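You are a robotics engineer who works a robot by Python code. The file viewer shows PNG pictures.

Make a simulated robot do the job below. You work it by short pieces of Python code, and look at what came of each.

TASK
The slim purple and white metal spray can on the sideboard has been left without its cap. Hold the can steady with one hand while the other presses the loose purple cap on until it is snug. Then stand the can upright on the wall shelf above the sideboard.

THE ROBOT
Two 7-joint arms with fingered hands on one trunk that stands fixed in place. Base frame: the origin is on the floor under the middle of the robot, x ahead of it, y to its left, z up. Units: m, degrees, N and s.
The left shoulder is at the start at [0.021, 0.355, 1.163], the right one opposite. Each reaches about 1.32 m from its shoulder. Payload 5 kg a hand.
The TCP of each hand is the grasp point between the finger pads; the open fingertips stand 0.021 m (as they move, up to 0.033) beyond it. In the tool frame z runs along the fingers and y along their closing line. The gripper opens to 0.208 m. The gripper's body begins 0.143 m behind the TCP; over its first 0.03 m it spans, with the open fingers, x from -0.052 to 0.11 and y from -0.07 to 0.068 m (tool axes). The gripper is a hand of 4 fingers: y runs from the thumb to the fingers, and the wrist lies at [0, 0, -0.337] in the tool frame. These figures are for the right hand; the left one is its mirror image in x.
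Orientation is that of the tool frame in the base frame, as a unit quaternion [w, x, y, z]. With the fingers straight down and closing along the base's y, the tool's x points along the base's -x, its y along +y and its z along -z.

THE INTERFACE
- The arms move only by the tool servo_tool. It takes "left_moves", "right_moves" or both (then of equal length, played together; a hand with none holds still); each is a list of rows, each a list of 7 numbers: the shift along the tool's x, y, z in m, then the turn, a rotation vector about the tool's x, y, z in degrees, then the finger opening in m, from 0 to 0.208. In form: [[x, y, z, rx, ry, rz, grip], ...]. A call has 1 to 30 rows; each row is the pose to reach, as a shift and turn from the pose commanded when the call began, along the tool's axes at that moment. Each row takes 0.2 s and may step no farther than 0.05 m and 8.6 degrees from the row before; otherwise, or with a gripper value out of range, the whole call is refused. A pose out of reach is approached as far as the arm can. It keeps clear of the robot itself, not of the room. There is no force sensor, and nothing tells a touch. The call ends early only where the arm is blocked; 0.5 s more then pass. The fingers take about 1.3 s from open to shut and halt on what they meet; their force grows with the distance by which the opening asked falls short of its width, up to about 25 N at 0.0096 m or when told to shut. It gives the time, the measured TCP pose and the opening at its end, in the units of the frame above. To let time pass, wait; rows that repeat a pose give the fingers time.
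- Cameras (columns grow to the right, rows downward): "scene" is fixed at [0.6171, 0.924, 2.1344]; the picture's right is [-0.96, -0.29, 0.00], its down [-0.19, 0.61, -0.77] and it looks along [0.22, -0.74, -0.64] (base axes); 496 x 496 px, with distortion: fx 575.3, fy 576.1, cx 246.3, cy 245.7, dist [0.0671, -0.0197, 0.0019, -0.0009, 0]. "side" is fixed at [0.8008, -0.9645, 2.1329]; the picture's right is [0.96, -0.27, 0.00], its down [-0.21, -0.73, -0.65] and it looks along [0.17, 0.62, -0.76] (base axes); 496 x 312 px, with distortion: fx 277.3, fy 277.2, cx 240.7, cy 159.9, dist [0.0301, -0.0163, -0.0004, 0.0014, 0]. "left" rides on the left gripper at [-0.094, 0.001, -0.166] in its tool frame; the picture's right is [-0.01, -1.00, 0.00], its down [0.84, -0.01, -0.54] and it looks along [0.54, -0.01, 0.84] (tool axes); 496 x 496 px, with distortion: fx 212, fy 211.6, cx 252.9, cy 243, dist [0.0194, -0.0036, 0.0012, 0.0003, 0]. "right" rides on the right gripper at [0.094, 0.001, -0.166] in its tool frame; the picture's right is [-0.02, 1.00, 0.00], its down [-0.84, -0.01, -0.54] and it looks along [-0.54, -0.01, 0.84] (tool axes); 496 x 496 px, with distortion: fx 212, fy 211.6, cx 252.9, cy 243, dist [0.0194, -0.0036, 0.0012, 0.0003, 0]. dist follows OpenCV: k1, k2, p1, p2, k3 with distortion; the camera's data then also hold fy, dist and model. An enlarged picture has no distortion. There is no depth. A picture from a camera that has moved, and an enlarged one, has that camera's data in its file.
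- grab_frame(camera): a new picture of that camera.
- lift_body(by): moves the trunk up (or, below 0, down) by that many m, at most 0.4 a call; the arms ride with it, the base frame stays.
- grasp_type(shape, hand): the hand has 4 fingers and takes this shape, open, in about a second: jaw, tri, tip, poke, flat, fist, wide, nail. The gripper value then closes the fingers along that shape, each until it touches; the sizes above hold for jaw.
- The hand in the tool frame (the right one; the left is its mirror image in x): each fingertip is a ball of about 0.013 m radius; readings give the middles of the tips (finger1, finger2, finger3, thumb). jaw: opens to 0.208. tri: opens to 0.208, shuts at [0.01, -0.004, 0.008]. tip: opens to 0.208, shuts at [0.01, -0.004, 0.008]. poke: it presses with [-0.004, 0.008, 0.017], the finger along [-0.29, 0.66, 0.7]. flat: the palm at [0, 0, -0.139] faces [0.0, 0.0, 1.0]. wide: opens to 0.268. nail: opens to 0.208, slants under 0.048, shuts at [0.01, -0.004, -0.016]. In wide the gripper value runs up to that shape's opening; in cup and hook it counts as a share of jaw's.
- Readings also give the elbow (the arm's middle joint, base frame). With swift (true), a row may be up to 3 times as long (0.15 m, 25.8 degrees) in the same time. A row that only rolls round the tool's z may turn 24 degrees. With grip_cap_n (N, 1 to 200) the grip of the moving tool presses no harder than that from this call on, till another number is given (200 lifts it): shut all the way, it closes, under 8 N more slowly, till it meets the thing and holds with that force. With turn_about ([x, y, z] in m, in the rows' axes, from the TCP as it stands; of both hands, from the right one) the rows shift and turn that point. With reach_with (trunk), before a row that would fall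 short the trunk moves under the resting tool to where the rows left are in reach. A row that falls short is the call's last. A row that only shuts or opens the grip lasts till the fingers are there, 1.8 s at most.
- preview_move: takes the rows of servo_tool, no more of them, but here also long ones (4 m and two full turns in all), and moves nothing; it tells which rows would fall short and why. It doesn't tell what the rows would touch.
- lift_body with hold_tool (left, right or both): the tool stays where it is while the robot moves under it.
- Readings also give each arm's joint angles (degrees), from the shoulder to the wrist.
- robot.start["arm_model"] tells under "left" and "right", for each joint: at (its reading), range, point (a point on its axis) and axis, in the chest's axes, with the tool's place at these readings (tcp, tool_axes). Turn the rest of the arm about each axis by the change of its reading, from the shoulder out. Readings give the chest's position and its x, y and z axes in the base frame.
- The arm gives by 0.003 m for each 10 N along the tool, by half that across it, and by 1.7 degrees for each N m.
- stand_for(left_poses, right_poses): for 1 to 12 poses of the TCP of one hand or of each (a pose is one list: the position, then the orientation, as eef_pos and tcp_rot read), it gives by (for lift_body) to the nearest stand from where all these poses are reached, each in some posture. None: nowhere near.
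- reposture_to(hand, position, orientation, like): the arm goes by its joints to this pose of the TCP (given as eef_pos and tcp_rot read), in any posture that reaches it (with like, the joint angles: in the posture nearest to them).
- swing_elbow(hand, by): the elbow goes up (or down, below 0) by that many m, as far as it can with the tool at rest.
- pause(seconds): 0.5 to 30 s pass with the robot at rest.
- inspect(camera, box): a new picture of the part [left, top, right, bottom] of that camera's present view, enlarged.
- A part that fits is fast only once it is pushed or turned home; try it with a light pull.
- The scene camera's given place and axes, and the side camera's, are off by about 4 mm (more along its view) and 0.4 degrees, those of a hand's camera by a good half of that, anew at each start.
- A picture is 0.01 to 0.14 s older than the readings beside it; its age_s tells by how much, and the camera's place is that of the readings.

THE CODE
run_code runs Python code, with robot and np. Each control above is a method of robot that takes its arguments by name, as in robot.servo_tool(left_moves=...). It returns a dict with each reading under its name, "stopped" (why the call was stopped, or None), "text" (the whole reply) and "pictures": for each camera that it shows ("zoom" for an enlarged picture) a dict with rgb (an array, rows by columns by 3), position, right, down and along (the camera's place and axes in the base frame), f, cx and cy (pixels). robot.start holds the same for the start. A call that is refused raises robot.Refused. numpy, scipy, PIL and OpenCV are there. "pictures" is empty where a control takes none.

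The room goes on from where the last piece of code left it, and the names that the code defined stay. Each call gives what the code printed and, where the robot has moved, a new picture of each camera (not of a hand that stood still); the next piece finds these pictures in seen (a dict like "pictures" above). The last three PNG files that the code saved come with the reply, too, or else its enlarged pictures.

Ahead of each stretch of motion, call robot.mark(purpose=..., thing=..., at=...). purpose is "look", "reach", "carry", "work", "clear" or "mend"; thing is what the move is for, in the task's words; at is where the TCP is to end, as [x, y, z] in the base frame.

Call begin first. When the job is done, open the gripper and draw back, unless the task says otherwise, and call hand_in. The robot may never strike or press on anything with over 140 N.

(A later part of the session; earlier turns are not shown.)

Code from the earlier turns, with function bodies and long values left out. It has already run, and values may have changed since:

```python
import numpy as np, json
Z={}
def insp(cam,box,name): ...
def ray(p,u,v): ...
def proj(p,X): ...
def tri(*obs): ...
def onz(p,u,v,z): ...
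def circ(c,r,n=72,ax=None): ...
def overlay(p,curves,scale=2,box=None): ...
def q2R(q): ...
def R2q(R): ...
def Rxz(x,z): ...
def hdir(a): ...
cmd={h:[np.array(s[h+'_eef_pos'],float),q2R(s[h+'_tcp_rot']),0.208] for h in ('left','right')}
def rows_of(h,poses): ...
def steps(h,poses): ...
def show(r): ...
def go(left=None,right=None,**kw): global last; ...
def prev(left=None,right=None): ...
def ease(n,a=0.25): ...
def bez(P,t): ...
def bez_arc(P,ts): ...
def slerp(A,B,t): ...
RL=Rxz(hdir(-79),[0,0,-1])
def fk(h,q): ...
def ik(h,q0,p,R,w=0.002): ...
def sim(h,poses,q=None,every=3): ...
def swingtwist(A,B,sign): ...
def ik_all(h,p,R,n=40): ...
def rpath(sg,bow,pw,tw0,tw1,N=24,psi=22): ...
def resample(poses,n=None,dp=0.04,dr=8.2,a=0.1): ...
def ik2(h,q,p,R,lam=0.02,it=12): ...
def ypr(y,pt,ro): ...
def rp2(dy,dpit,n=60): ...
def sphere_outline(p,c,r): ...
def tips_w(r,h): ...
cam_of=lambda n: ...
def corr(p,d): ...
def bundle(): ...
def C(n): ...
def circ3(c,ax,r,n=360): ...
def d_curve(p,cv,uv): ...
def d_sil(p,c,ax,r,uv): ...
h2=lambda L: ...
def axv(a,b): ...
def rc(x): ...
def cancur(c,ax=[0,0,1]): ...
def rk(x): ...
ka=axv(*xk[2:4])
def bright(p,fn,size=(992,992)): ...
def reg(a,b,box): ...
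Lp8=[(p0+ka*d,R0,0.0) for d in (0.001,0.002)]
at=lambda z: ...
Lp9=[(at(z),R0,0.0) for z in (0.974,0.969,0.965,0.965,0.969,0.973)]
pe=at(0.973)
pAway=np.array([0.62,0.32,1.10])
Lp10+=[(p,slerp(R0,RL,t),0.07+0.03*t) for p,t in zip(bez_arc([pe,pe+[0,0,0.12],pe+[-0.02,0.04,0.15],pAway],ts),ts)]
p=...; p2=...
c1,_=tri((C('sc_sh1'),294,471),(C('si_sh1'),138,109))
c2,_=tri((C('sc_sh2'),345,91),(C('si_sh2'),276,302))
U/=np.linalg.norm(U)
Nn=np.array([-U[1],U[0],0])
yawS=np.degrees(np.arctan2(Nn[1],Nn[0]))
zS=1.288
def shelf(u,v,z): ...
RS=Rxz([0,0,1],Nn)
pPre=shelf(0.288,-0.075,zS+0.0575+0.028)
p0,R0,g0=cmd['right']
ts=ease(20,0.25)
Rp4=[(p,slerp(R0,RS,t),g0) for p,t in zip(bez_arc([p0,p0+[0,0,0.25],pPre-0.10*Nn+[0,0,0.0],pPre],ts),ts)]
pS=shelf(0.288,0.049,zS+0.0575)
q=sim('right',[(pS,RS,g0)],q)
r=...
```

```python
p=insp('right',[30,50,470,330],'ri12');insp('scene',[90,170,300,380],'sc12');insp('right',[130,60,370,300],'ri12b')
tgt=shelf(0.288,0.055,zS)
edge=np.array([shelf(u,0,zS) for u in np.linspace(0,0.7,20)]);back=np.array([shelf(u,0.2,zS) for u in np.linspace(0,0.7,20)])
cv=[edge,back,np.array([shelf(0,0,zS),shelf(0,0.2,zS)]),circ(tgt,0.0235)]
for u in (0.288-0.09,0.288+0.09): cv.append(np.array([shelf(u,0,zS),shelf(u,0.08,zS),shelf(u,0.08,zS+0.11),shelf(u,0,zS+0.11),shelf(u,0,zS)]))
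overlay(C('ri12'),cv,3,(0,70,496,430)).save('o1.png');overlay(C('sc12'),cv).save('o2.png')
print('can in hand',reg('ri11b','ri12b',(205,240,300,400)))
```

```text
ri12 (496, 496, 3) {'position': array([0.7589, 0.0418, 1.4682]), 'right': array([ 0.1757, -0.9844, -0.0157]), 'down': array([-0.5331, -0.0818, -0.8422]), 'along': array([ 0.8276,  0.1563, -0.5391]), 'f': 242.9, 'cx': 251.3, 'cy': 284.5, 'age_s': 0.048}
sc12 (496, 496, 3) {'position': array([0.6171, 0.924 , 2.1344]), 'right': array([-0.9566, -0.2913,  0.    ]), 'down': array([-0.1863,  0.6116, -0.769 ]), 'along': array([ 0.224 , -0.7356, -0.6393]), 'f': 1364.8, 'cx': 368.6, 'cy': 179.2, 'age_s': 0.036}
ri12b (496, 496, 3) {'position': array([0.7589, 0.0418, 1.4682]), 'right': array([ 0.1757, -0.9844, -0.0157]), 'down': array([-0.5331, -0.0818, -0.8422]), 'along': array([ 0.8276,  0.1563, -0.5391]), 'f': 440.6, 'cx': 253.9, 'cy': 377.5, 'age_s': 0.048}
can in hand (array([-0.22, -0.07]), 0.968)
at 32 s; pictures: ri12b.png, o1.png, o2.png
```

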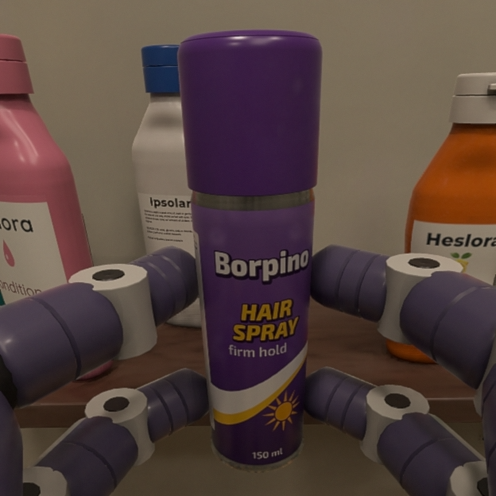

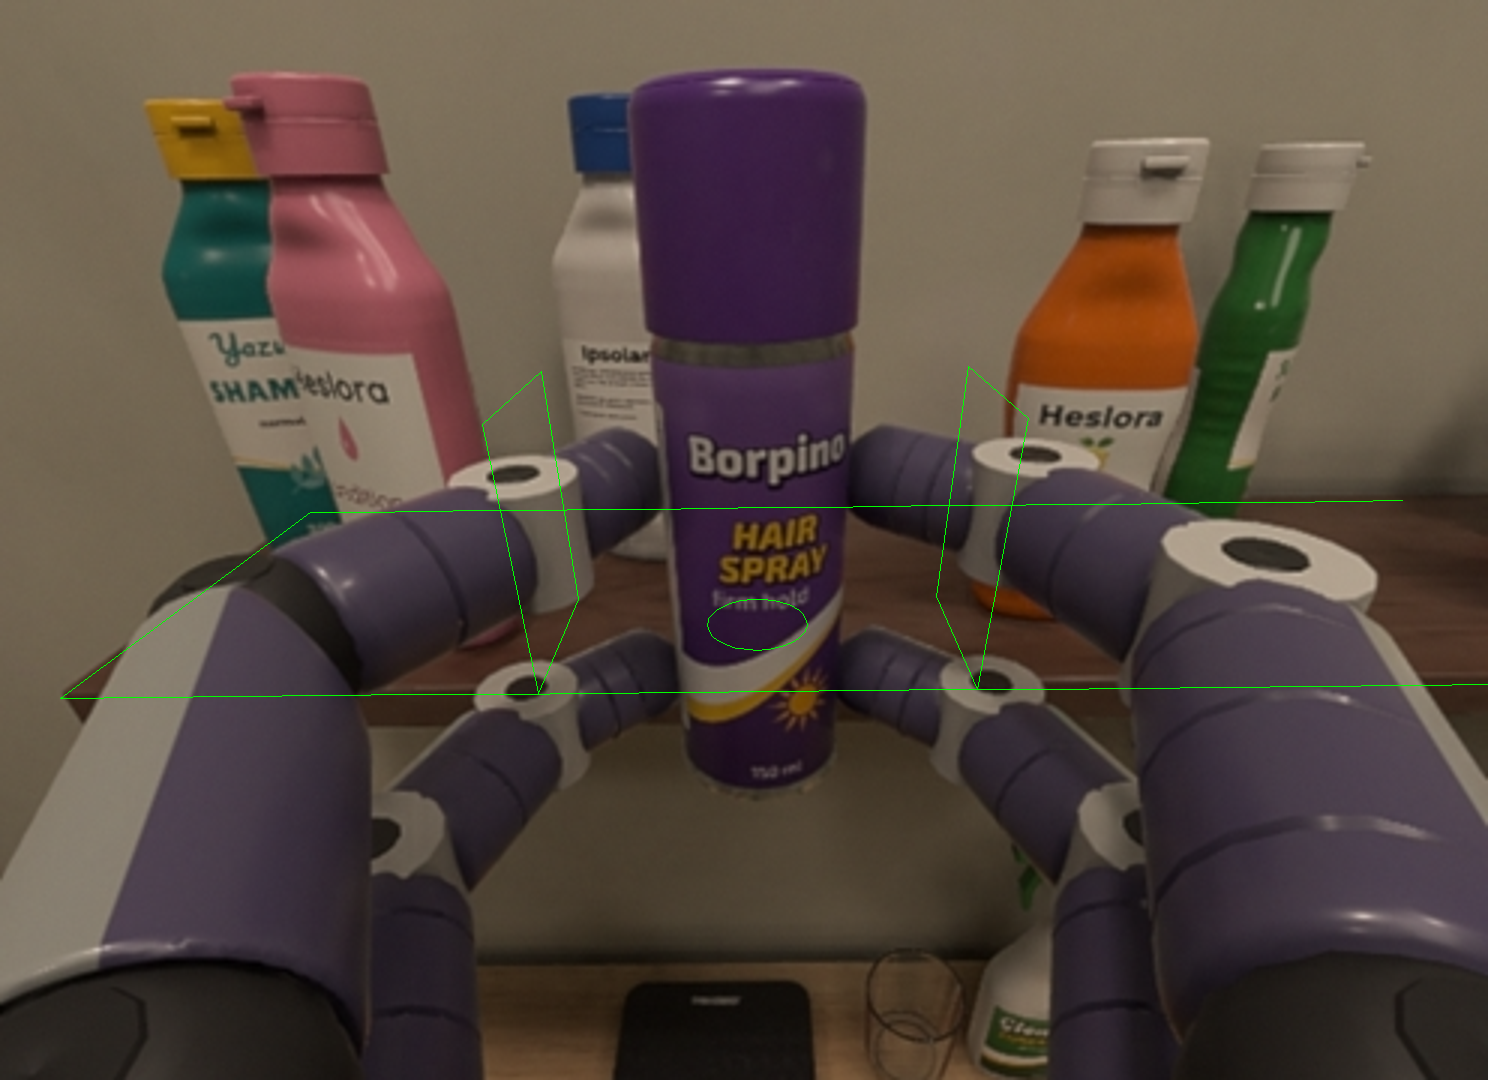

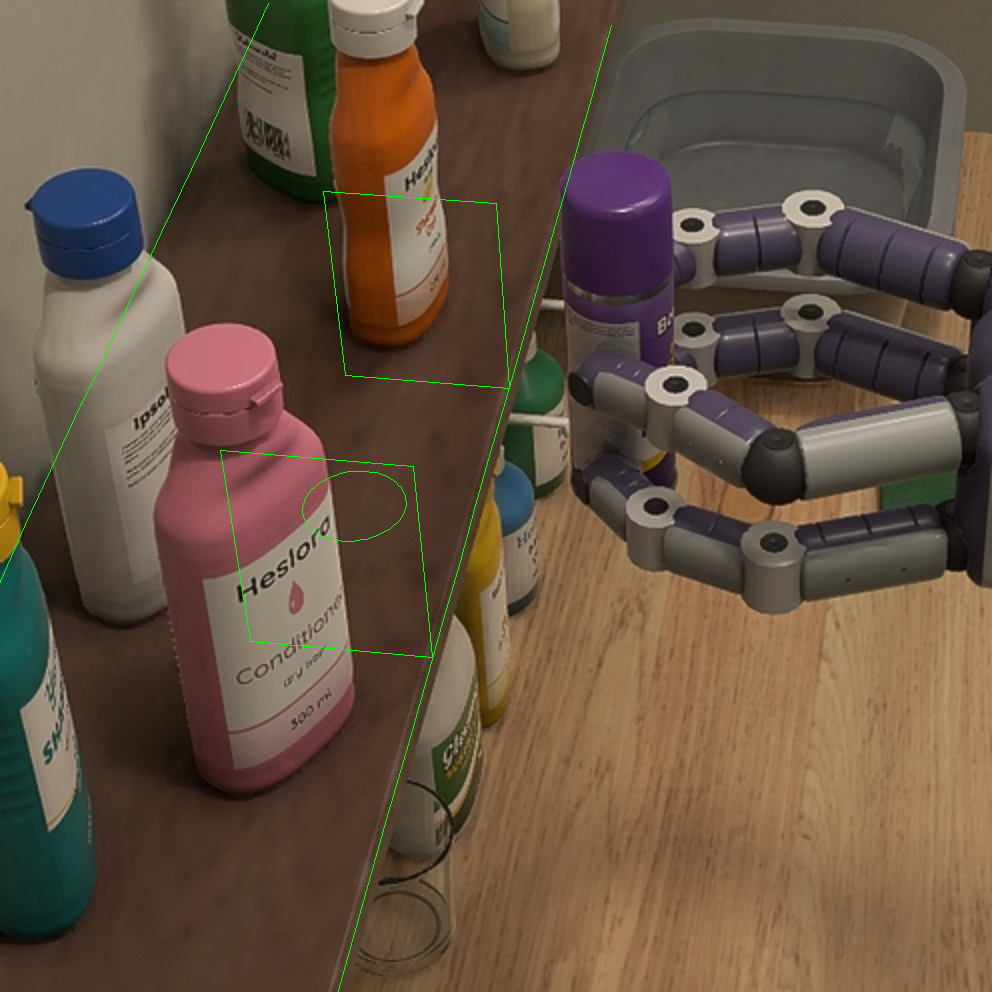

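```python
pa=insp('right',[30,225,100,295],'ri13');pb=insp('scene',[135,355,185,405],'sc13');pc=insp('side',[192,62,222,88],'si13')
for n,f in (('ri13','o1.png'),('sc13','o2.png'),('si13','o3.png')):
    p=dict(C(n));p['rgb']=np.clip((p['rgb']/255.)**0.6*255*1.2,0,255).astype(np.uint8)
    overlay(p,[circ([*c1[:2],zS],0.001)]).save(f)
```

```text
ri13 (496, 496, 3) {'position': array([0.7589, 0.0418, 1.4682]), 'right': array([ 0.1757, -0.9844, -0.0157]), 'down': array([-0.5331, -0.0818, -0.8422]), 'along': array([ 0.8276,  0.1563, -0.5391]), 'f': 1514.8, 'cx': 1572.9, 'cy': 128.4, 'age_s': 0.048}
sc13 (496, 496, 3) {'position': array([0.6171, 0.924 , 2.1344]), 'right': array([-0.9566, -0.2913,  0.    ]), 'down': array([-0.1863,  0.6116, -0.769 ]), 'along': array([ 0.224 , -0.7356, -0.6393]), 'f': 5734.2, 'cx': 1102.2, 'cy': -1079.4, 'age_s': 0.036}
si13 (312, 496, 3) {'position': array([ 0.8008, -0.9645,  2.1329]), 'right': array([ 0.963 , -0.2696,  0.    ]), 'down': array([-0.2052, -0.733 , -0.6485]), 'along': array([ 0.1748,  0.6245, -0.7612]), 'f': 3345.9, 'cx': 654.1, 'cy': 1176.7, 'age_s': 0.044}
at 32 s; pictures: o1.png, o2.png, o3.png
```

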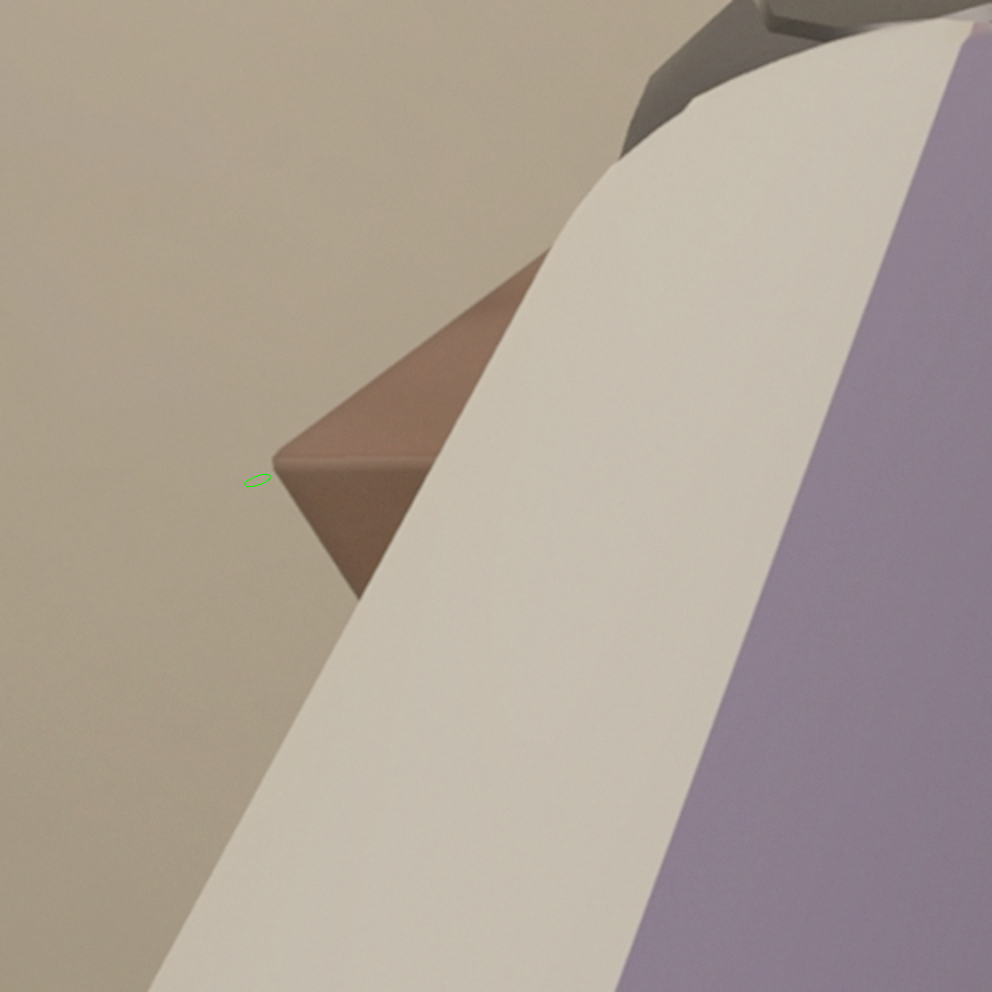

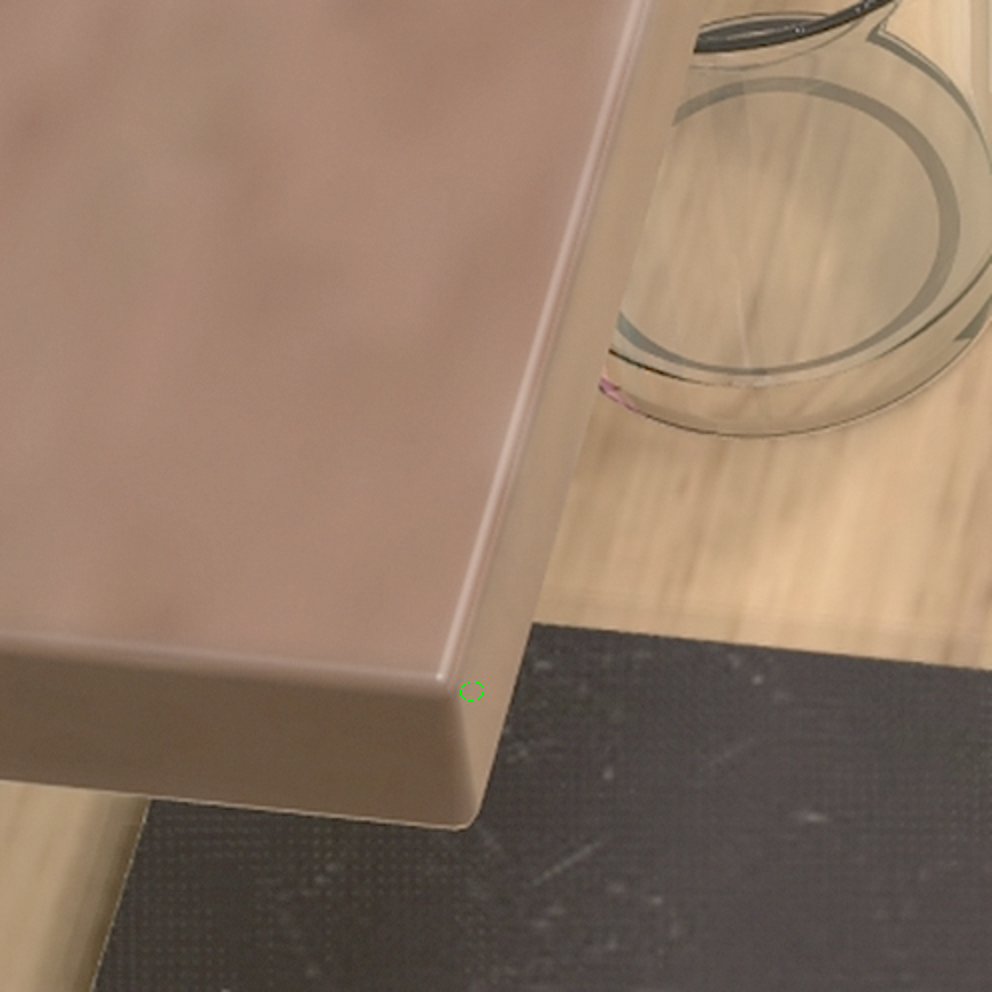

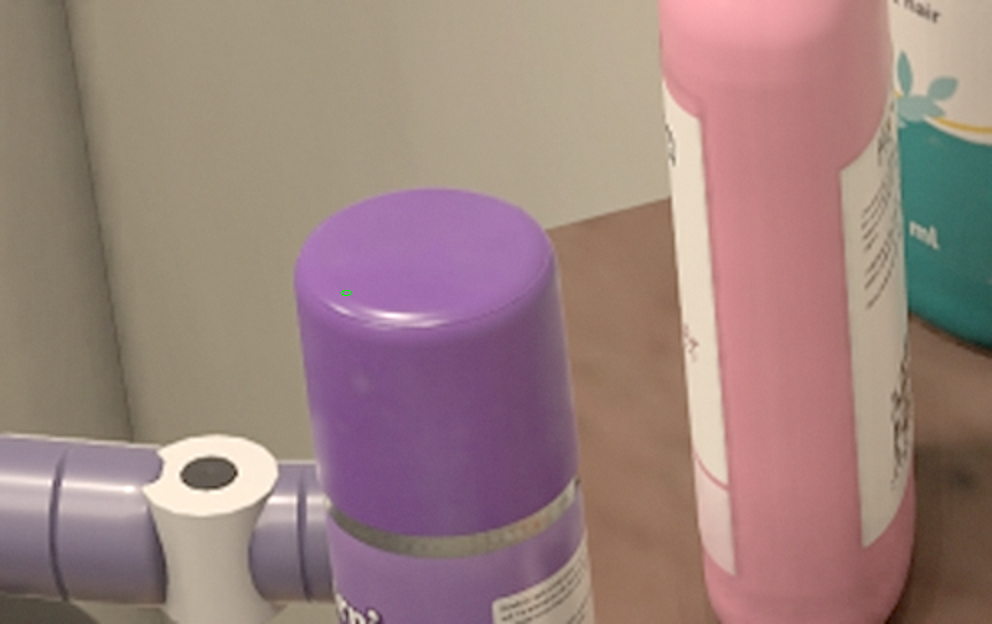

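```python
cn,e=tri((C('ri13'),135,229.5),(C('sc13'),225.5,342));print(cn,e)
zS=float(np.clip(cn[2],1.285,1.291))
p0,R0,g0=cmd['right']
pS=shelf(0.290,0.051,zS+0.0575-0.0015)
pts=bez_arc([p0,pS*[1,1,0]+[0,0,p0[2]]-0.02*Nn,pS+[0,0,0.028],pS+[0,0,0.006]],ease(11,0.3))+[pS+[0,0,0.003],pS+[0,0,0.001],pS]
Rp5=[(p,RS,g0) for p in pts]
print([(round(float((p-c1)@Nn),3),round(float(p[2]-0.0575-zS),4)) for p in pts])
r=prev(None,Rp5)
if r['text'].startswith('every row'):
    robot.mark(purpose='carry',thing='the capped spray can, to stand it on the wall shelf',at=[float(x) for x in pS])
    r=go(None,Rp5)
    p=insp('right',[130,60,370,300],'ri14b');print('can in hand',reg('ri12b','ri14b',(205,240,300,400)))
    bright(p,'o1.png');bright(insp('right',[210,235,300,305],'ri14z'),'o2.png');bright(insp('scene',[100,190,260,350],'sc14'),'o3.png')
```

```text
[0.9468 0.3714 1.2889] [np.float64(0.0002), np.float64(0.0002)]
[(-0.072, 0.0271), (-0.064, 0.0271), (-0.051, 0.0271), (-0.033, 0.027), (-0.015, 0.0268), (0.002, 0.0262), (0.02, 0.025), (0.037, 0.0219), (0.048, 0.0148), (0.051, 0.0072), (0.051, 0.0045), (0.051, 0.0015), (0.051, -0.0005), (0.051, -0.0015)]
R steps (np.float64(0.017782008478862514), np.float64(1.5902773407317584e-15))
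every row is in reach
right fingertips at the last pose, as now bent (base frame): [[1.058, 0.063, 1.373], [1.059, 0.062, 1.315], [1.047, 0.128, 1.315], [1.047, 0.129, 1.373]]
left [0.619  0.3201 1.1   ] err [-1.   0.1  0. ] rot err [-0.15 -0.18 -0.04] gap 0.0984
   tips [[-0.0292, 0.0623, 0.0077], [0.0292, 0.062, 0.009], [0.0293, -0.0623, 0.0078], [-0.0304, -0.0623, 0.0093]] 
   q [141.6, 40.1, -126.3, 104.6, -53.6, 83.3, 60.6] elbow [0.2913, 0.6607, 1.4686]
right [1.0462 0.0928 1.347 ] err [ 0.  -1.7  2.1] rot err [ 0.01 -0.08 -0.08] gap 0.0476
   tips [[0.0283, 0.0335, 0.0077], [-0.0287, 0.0336, 0.0075], [-0.0296, -0.034, 0.0071], [0.0291, -0.0339, 0.0076]] 
   q [124.2, 3.0, -119.1, 76.3, 29.2, -50.5, -162.3] elbow [0.4504, -0.35, 1.4335]
t 34.7 stopped None chest [-0.0011, -0.0005, 1.1623]
ri14b (496, 496, 3) {'position': array([0.8839, 0.0625, 1.4414]), 'right': array([ 0.1762, -0.9843, -0.0148]), 'down': array([-0.5319, -0.0826, -0.8428]), 'along': array([ 0.8283,  0.1563, -0.538 ]), 'f': 440.6, 'cx': 253.9, 'cy': 377.5, 'age_s': 0.044}
can in hand (array([ 0.54, -0.52]), 0.996)
ri14z (496, 496, 3) {'position': array([0.8839, 0.0625, 1.4414]), 'right': array([ 0.1762, -0.9843, -0.0148]), 'down': array([-0.5319, -0.0826, -0.8428]), 'along': array([ 0.8283,  0.1563, -0.538 ]), 'f': 1168.9, 'cx': 236.5, 'cy': 99.3, 'age_s': 0.044}
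sc14 (496, 496, 3) {'position': array([0.6171, 0.924 , 2.1344]), 'right': array([-0.9566, -0.2913,  0.    ]), 'down': array([-0.1863,  0.6116, -0.769 ]), 'along': array([ 0.224 , -0.7356, -0.6393]), 'f': 1789.3, 'cx': 452.9, 'cy': 173.0, 'age_s': 0.032}
at 35 s; pictures: scene, right, side, o2.png, sc14.png, o3.png
```

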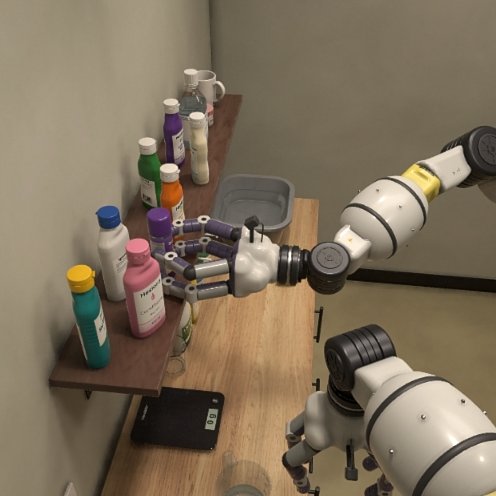

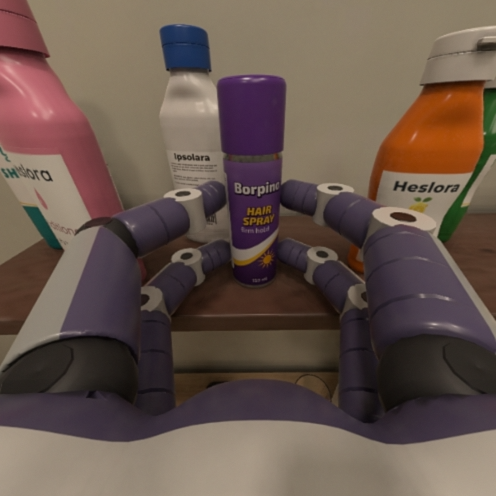

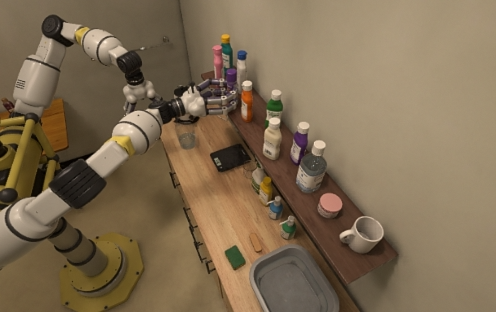

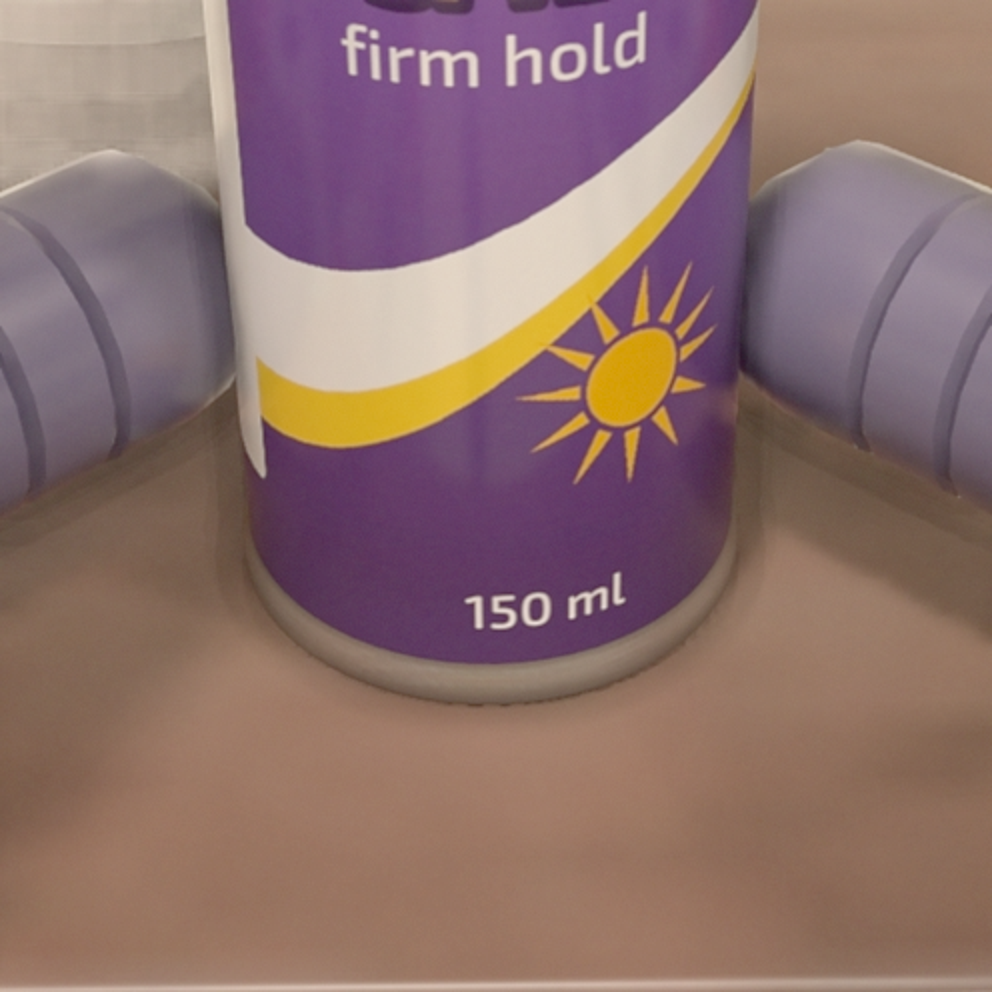

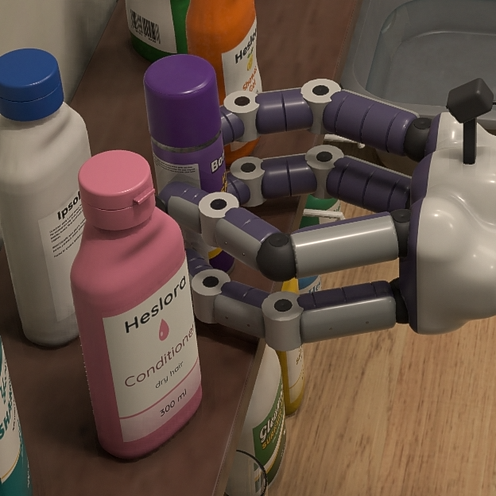

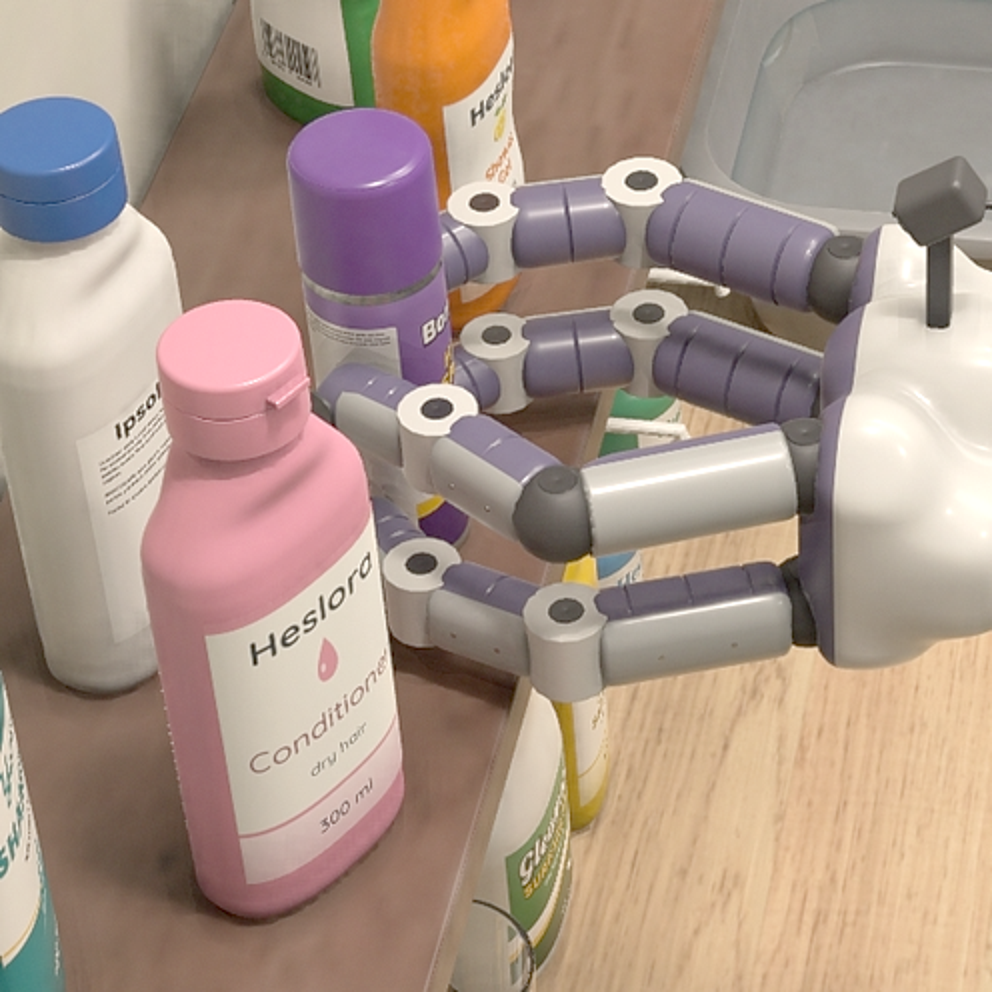

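```python
p0,R0,g0=cmd['right']
pr0=p0+[0,0,0.002]
Rp6=[(pr0,R0,0.042),(pr0,R0,0.052),(pr0,R0,0.062),(pr0,R0,0.07)]
pEnd=pr0-0.22*Nn+[0,0,0.015]
for t in ease(11,0.3):
    Rp6.append((pr0+(pEnd-pr0)*t,R0,0.07+0.04*float(np.clip((t-0.45)/0.55,0,1))))
r=prev(None,Rp6)
if r['text'].startswith('every row'):
    robot.mark(purpose='clear',thing='the spray can on the wall shelf',at=[float(x) for x in pEnd])
    r=go(None,Rp6)
    bright(insp('right',[180,70,330,250],'ri15'),'o1.png');bright(insp('scene',[60,150,260,390],'sc15'),'o2.png');bright(insp('side',[190,25,310,165],'si15'),'o3.png',(992,624))
```

```text
R steps (np.float64(0.028637762430129766), np.float64(0.0))
every row is in reach
right fingertips at the last pose, as now bent (base frame): [[0.842, 0.024, 1.39], [0.842, 0.024, 1.332], [0.83, 0.09, 1.332], [0.83, 0.09, 1.39]]
left [0.6191 0.3198 1.0997] err [-0.9 -0.2 -0.3] rot err [-0.15 -0.18 -0.04] gap 0.0984
   tips [[-0.0292, 0.0623, 0.0077], [0.0292, 0.062, 0.009], [0.0293, -0.0623, 0.0078], [-0.0304, -0.0623, 0.0093]] 
   q [141.6, 40.2, -126.3, 104.6, -53.7, 83.2, 60.7] elbow [0.2932, 0.6635, 1.4686]
right [0.8309 0.0583 1.3602] err [ 1.3  2.5 -1.7] rot err [0.   0.   0.09] gap 0.109
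   tips [[0.0287, 0.0668, 0.0089], [-0.029, 0.0671, 0.0083], [-0.0291, -0.0684, 0.008], [0.0298, -0.0665, 0.0089]] 
   q [136.9, 12.2, -115.5, 109.6, 33.2, -69.4, -155.7] elbow [0.3781, -0.4326, 1.5212]
t 39.0 stopped None chest [0.0004, -0.0003, 1.163]
ri15 (496, 496, 3) {'position': array([0.6671, 0.0266, 1.4556]), 'right': array([ 0.1767, -0.9842, -0.0132]), 'down': array([-0.5328, -0.0844, -0.842 ]), 'along': array([ 0.8276,  0.1558, -0.5393]), 'f': 587.9, 'cx': 242.2, 'cy': 476.5, 'age_s': 0.044}
sc15 (496, 496, 3) {'position': array([0.6171, 0.924 , 2.1344]), 'right': array([-0.9566, -0.2913,  0.    ]), 'down': array([-0.1863,  0.6116, -0.769 ]), 'along': array([ 0.224 , -0.7356, -0.6393]), 'f': 1195.0, 'cx': 425.7, 'cy': 198.2, 'age_s': 0.033}
si15 (312, 496, 3) {'position': array([ 0.8008, -0.9645,  2.1329]), 'right': array([ 0.963 , -0.2696,  0.    ]), 'down': array([-0.2052, -0.733 , -0.6485]), 'along': array([ 0.1748,  0.6245, -0.7612]), 'f': 620.8, 'cx': 227.2, 'cy': 300.0, 'age_s': 0.04}
at 39 s; pictures: scene, right, side, o2.png, si15.png, o3.png
```

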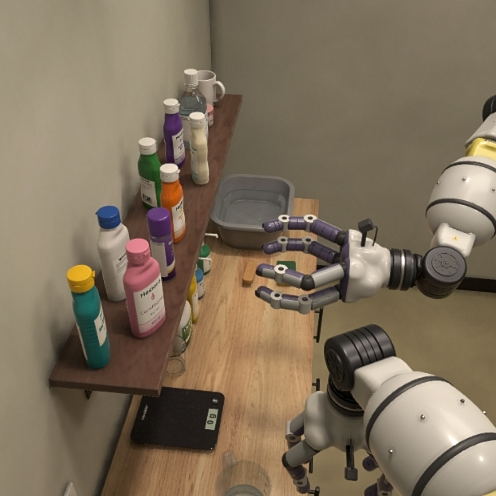

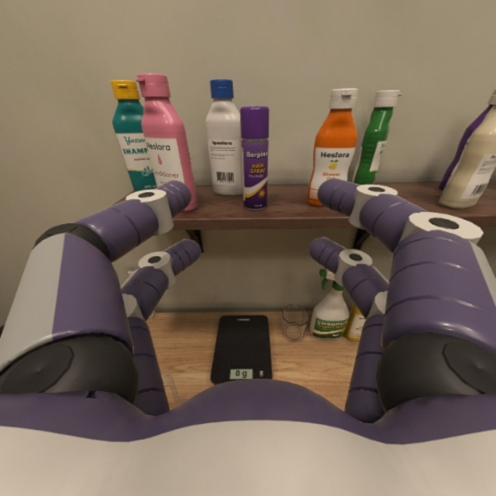

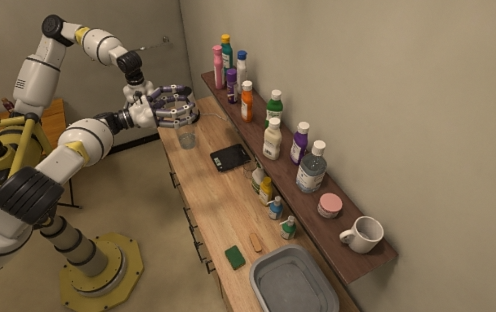

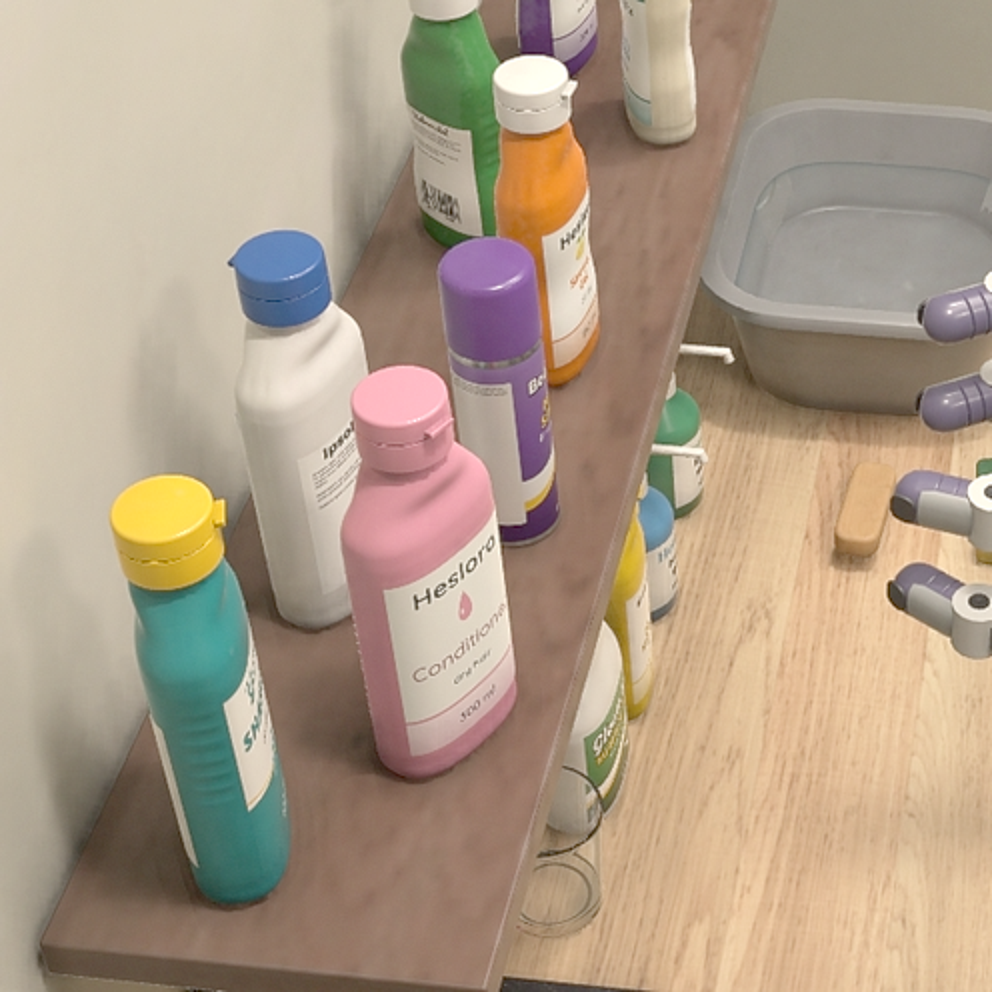

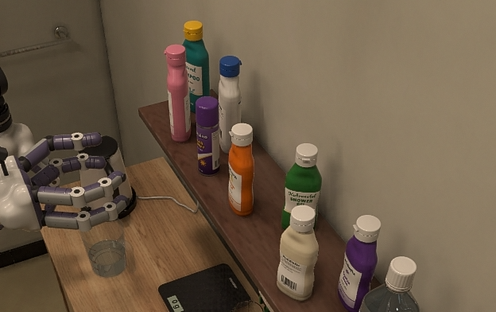

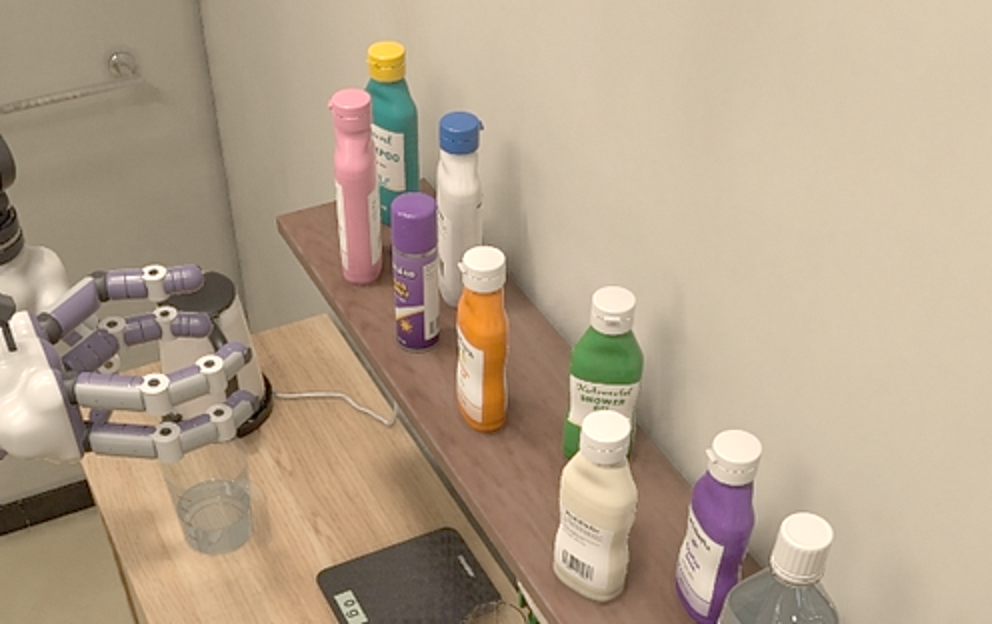

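View /workdir/runs/start0/o1.png

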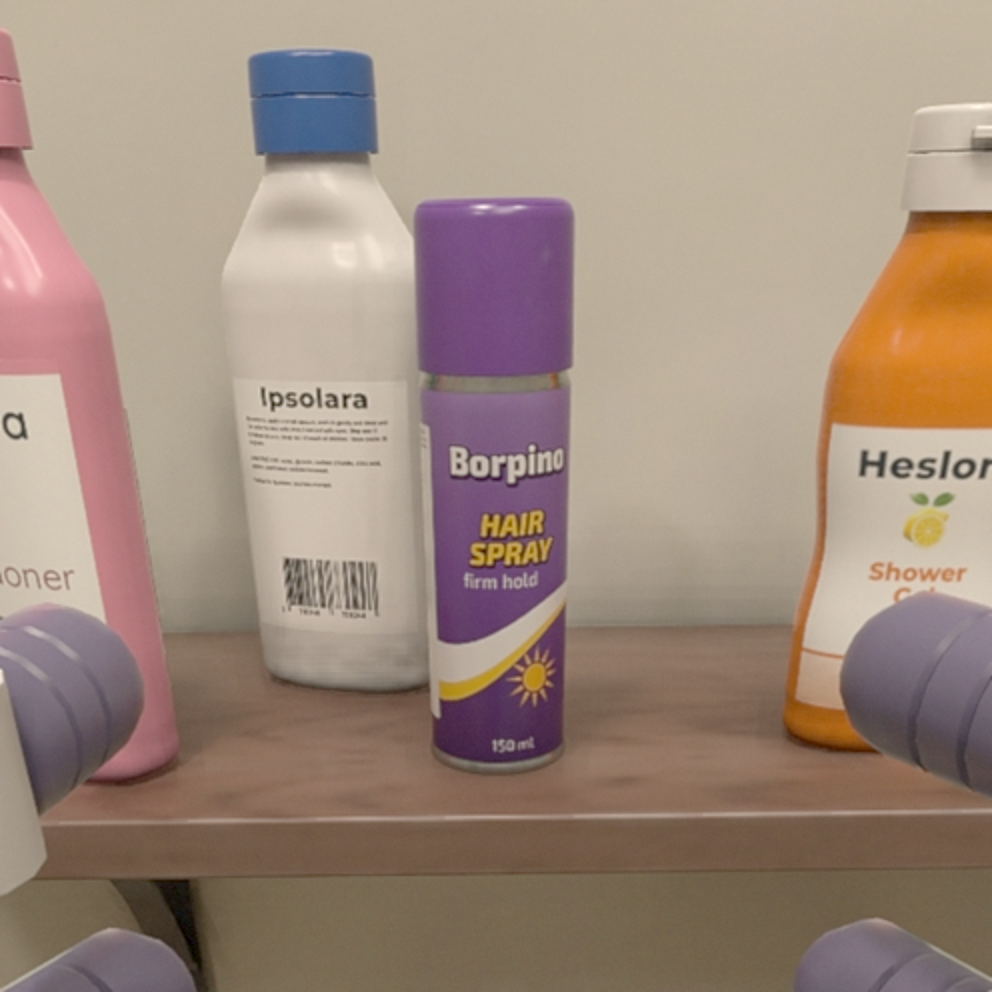

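Request:
hand_in()

```text
Handed in.
```

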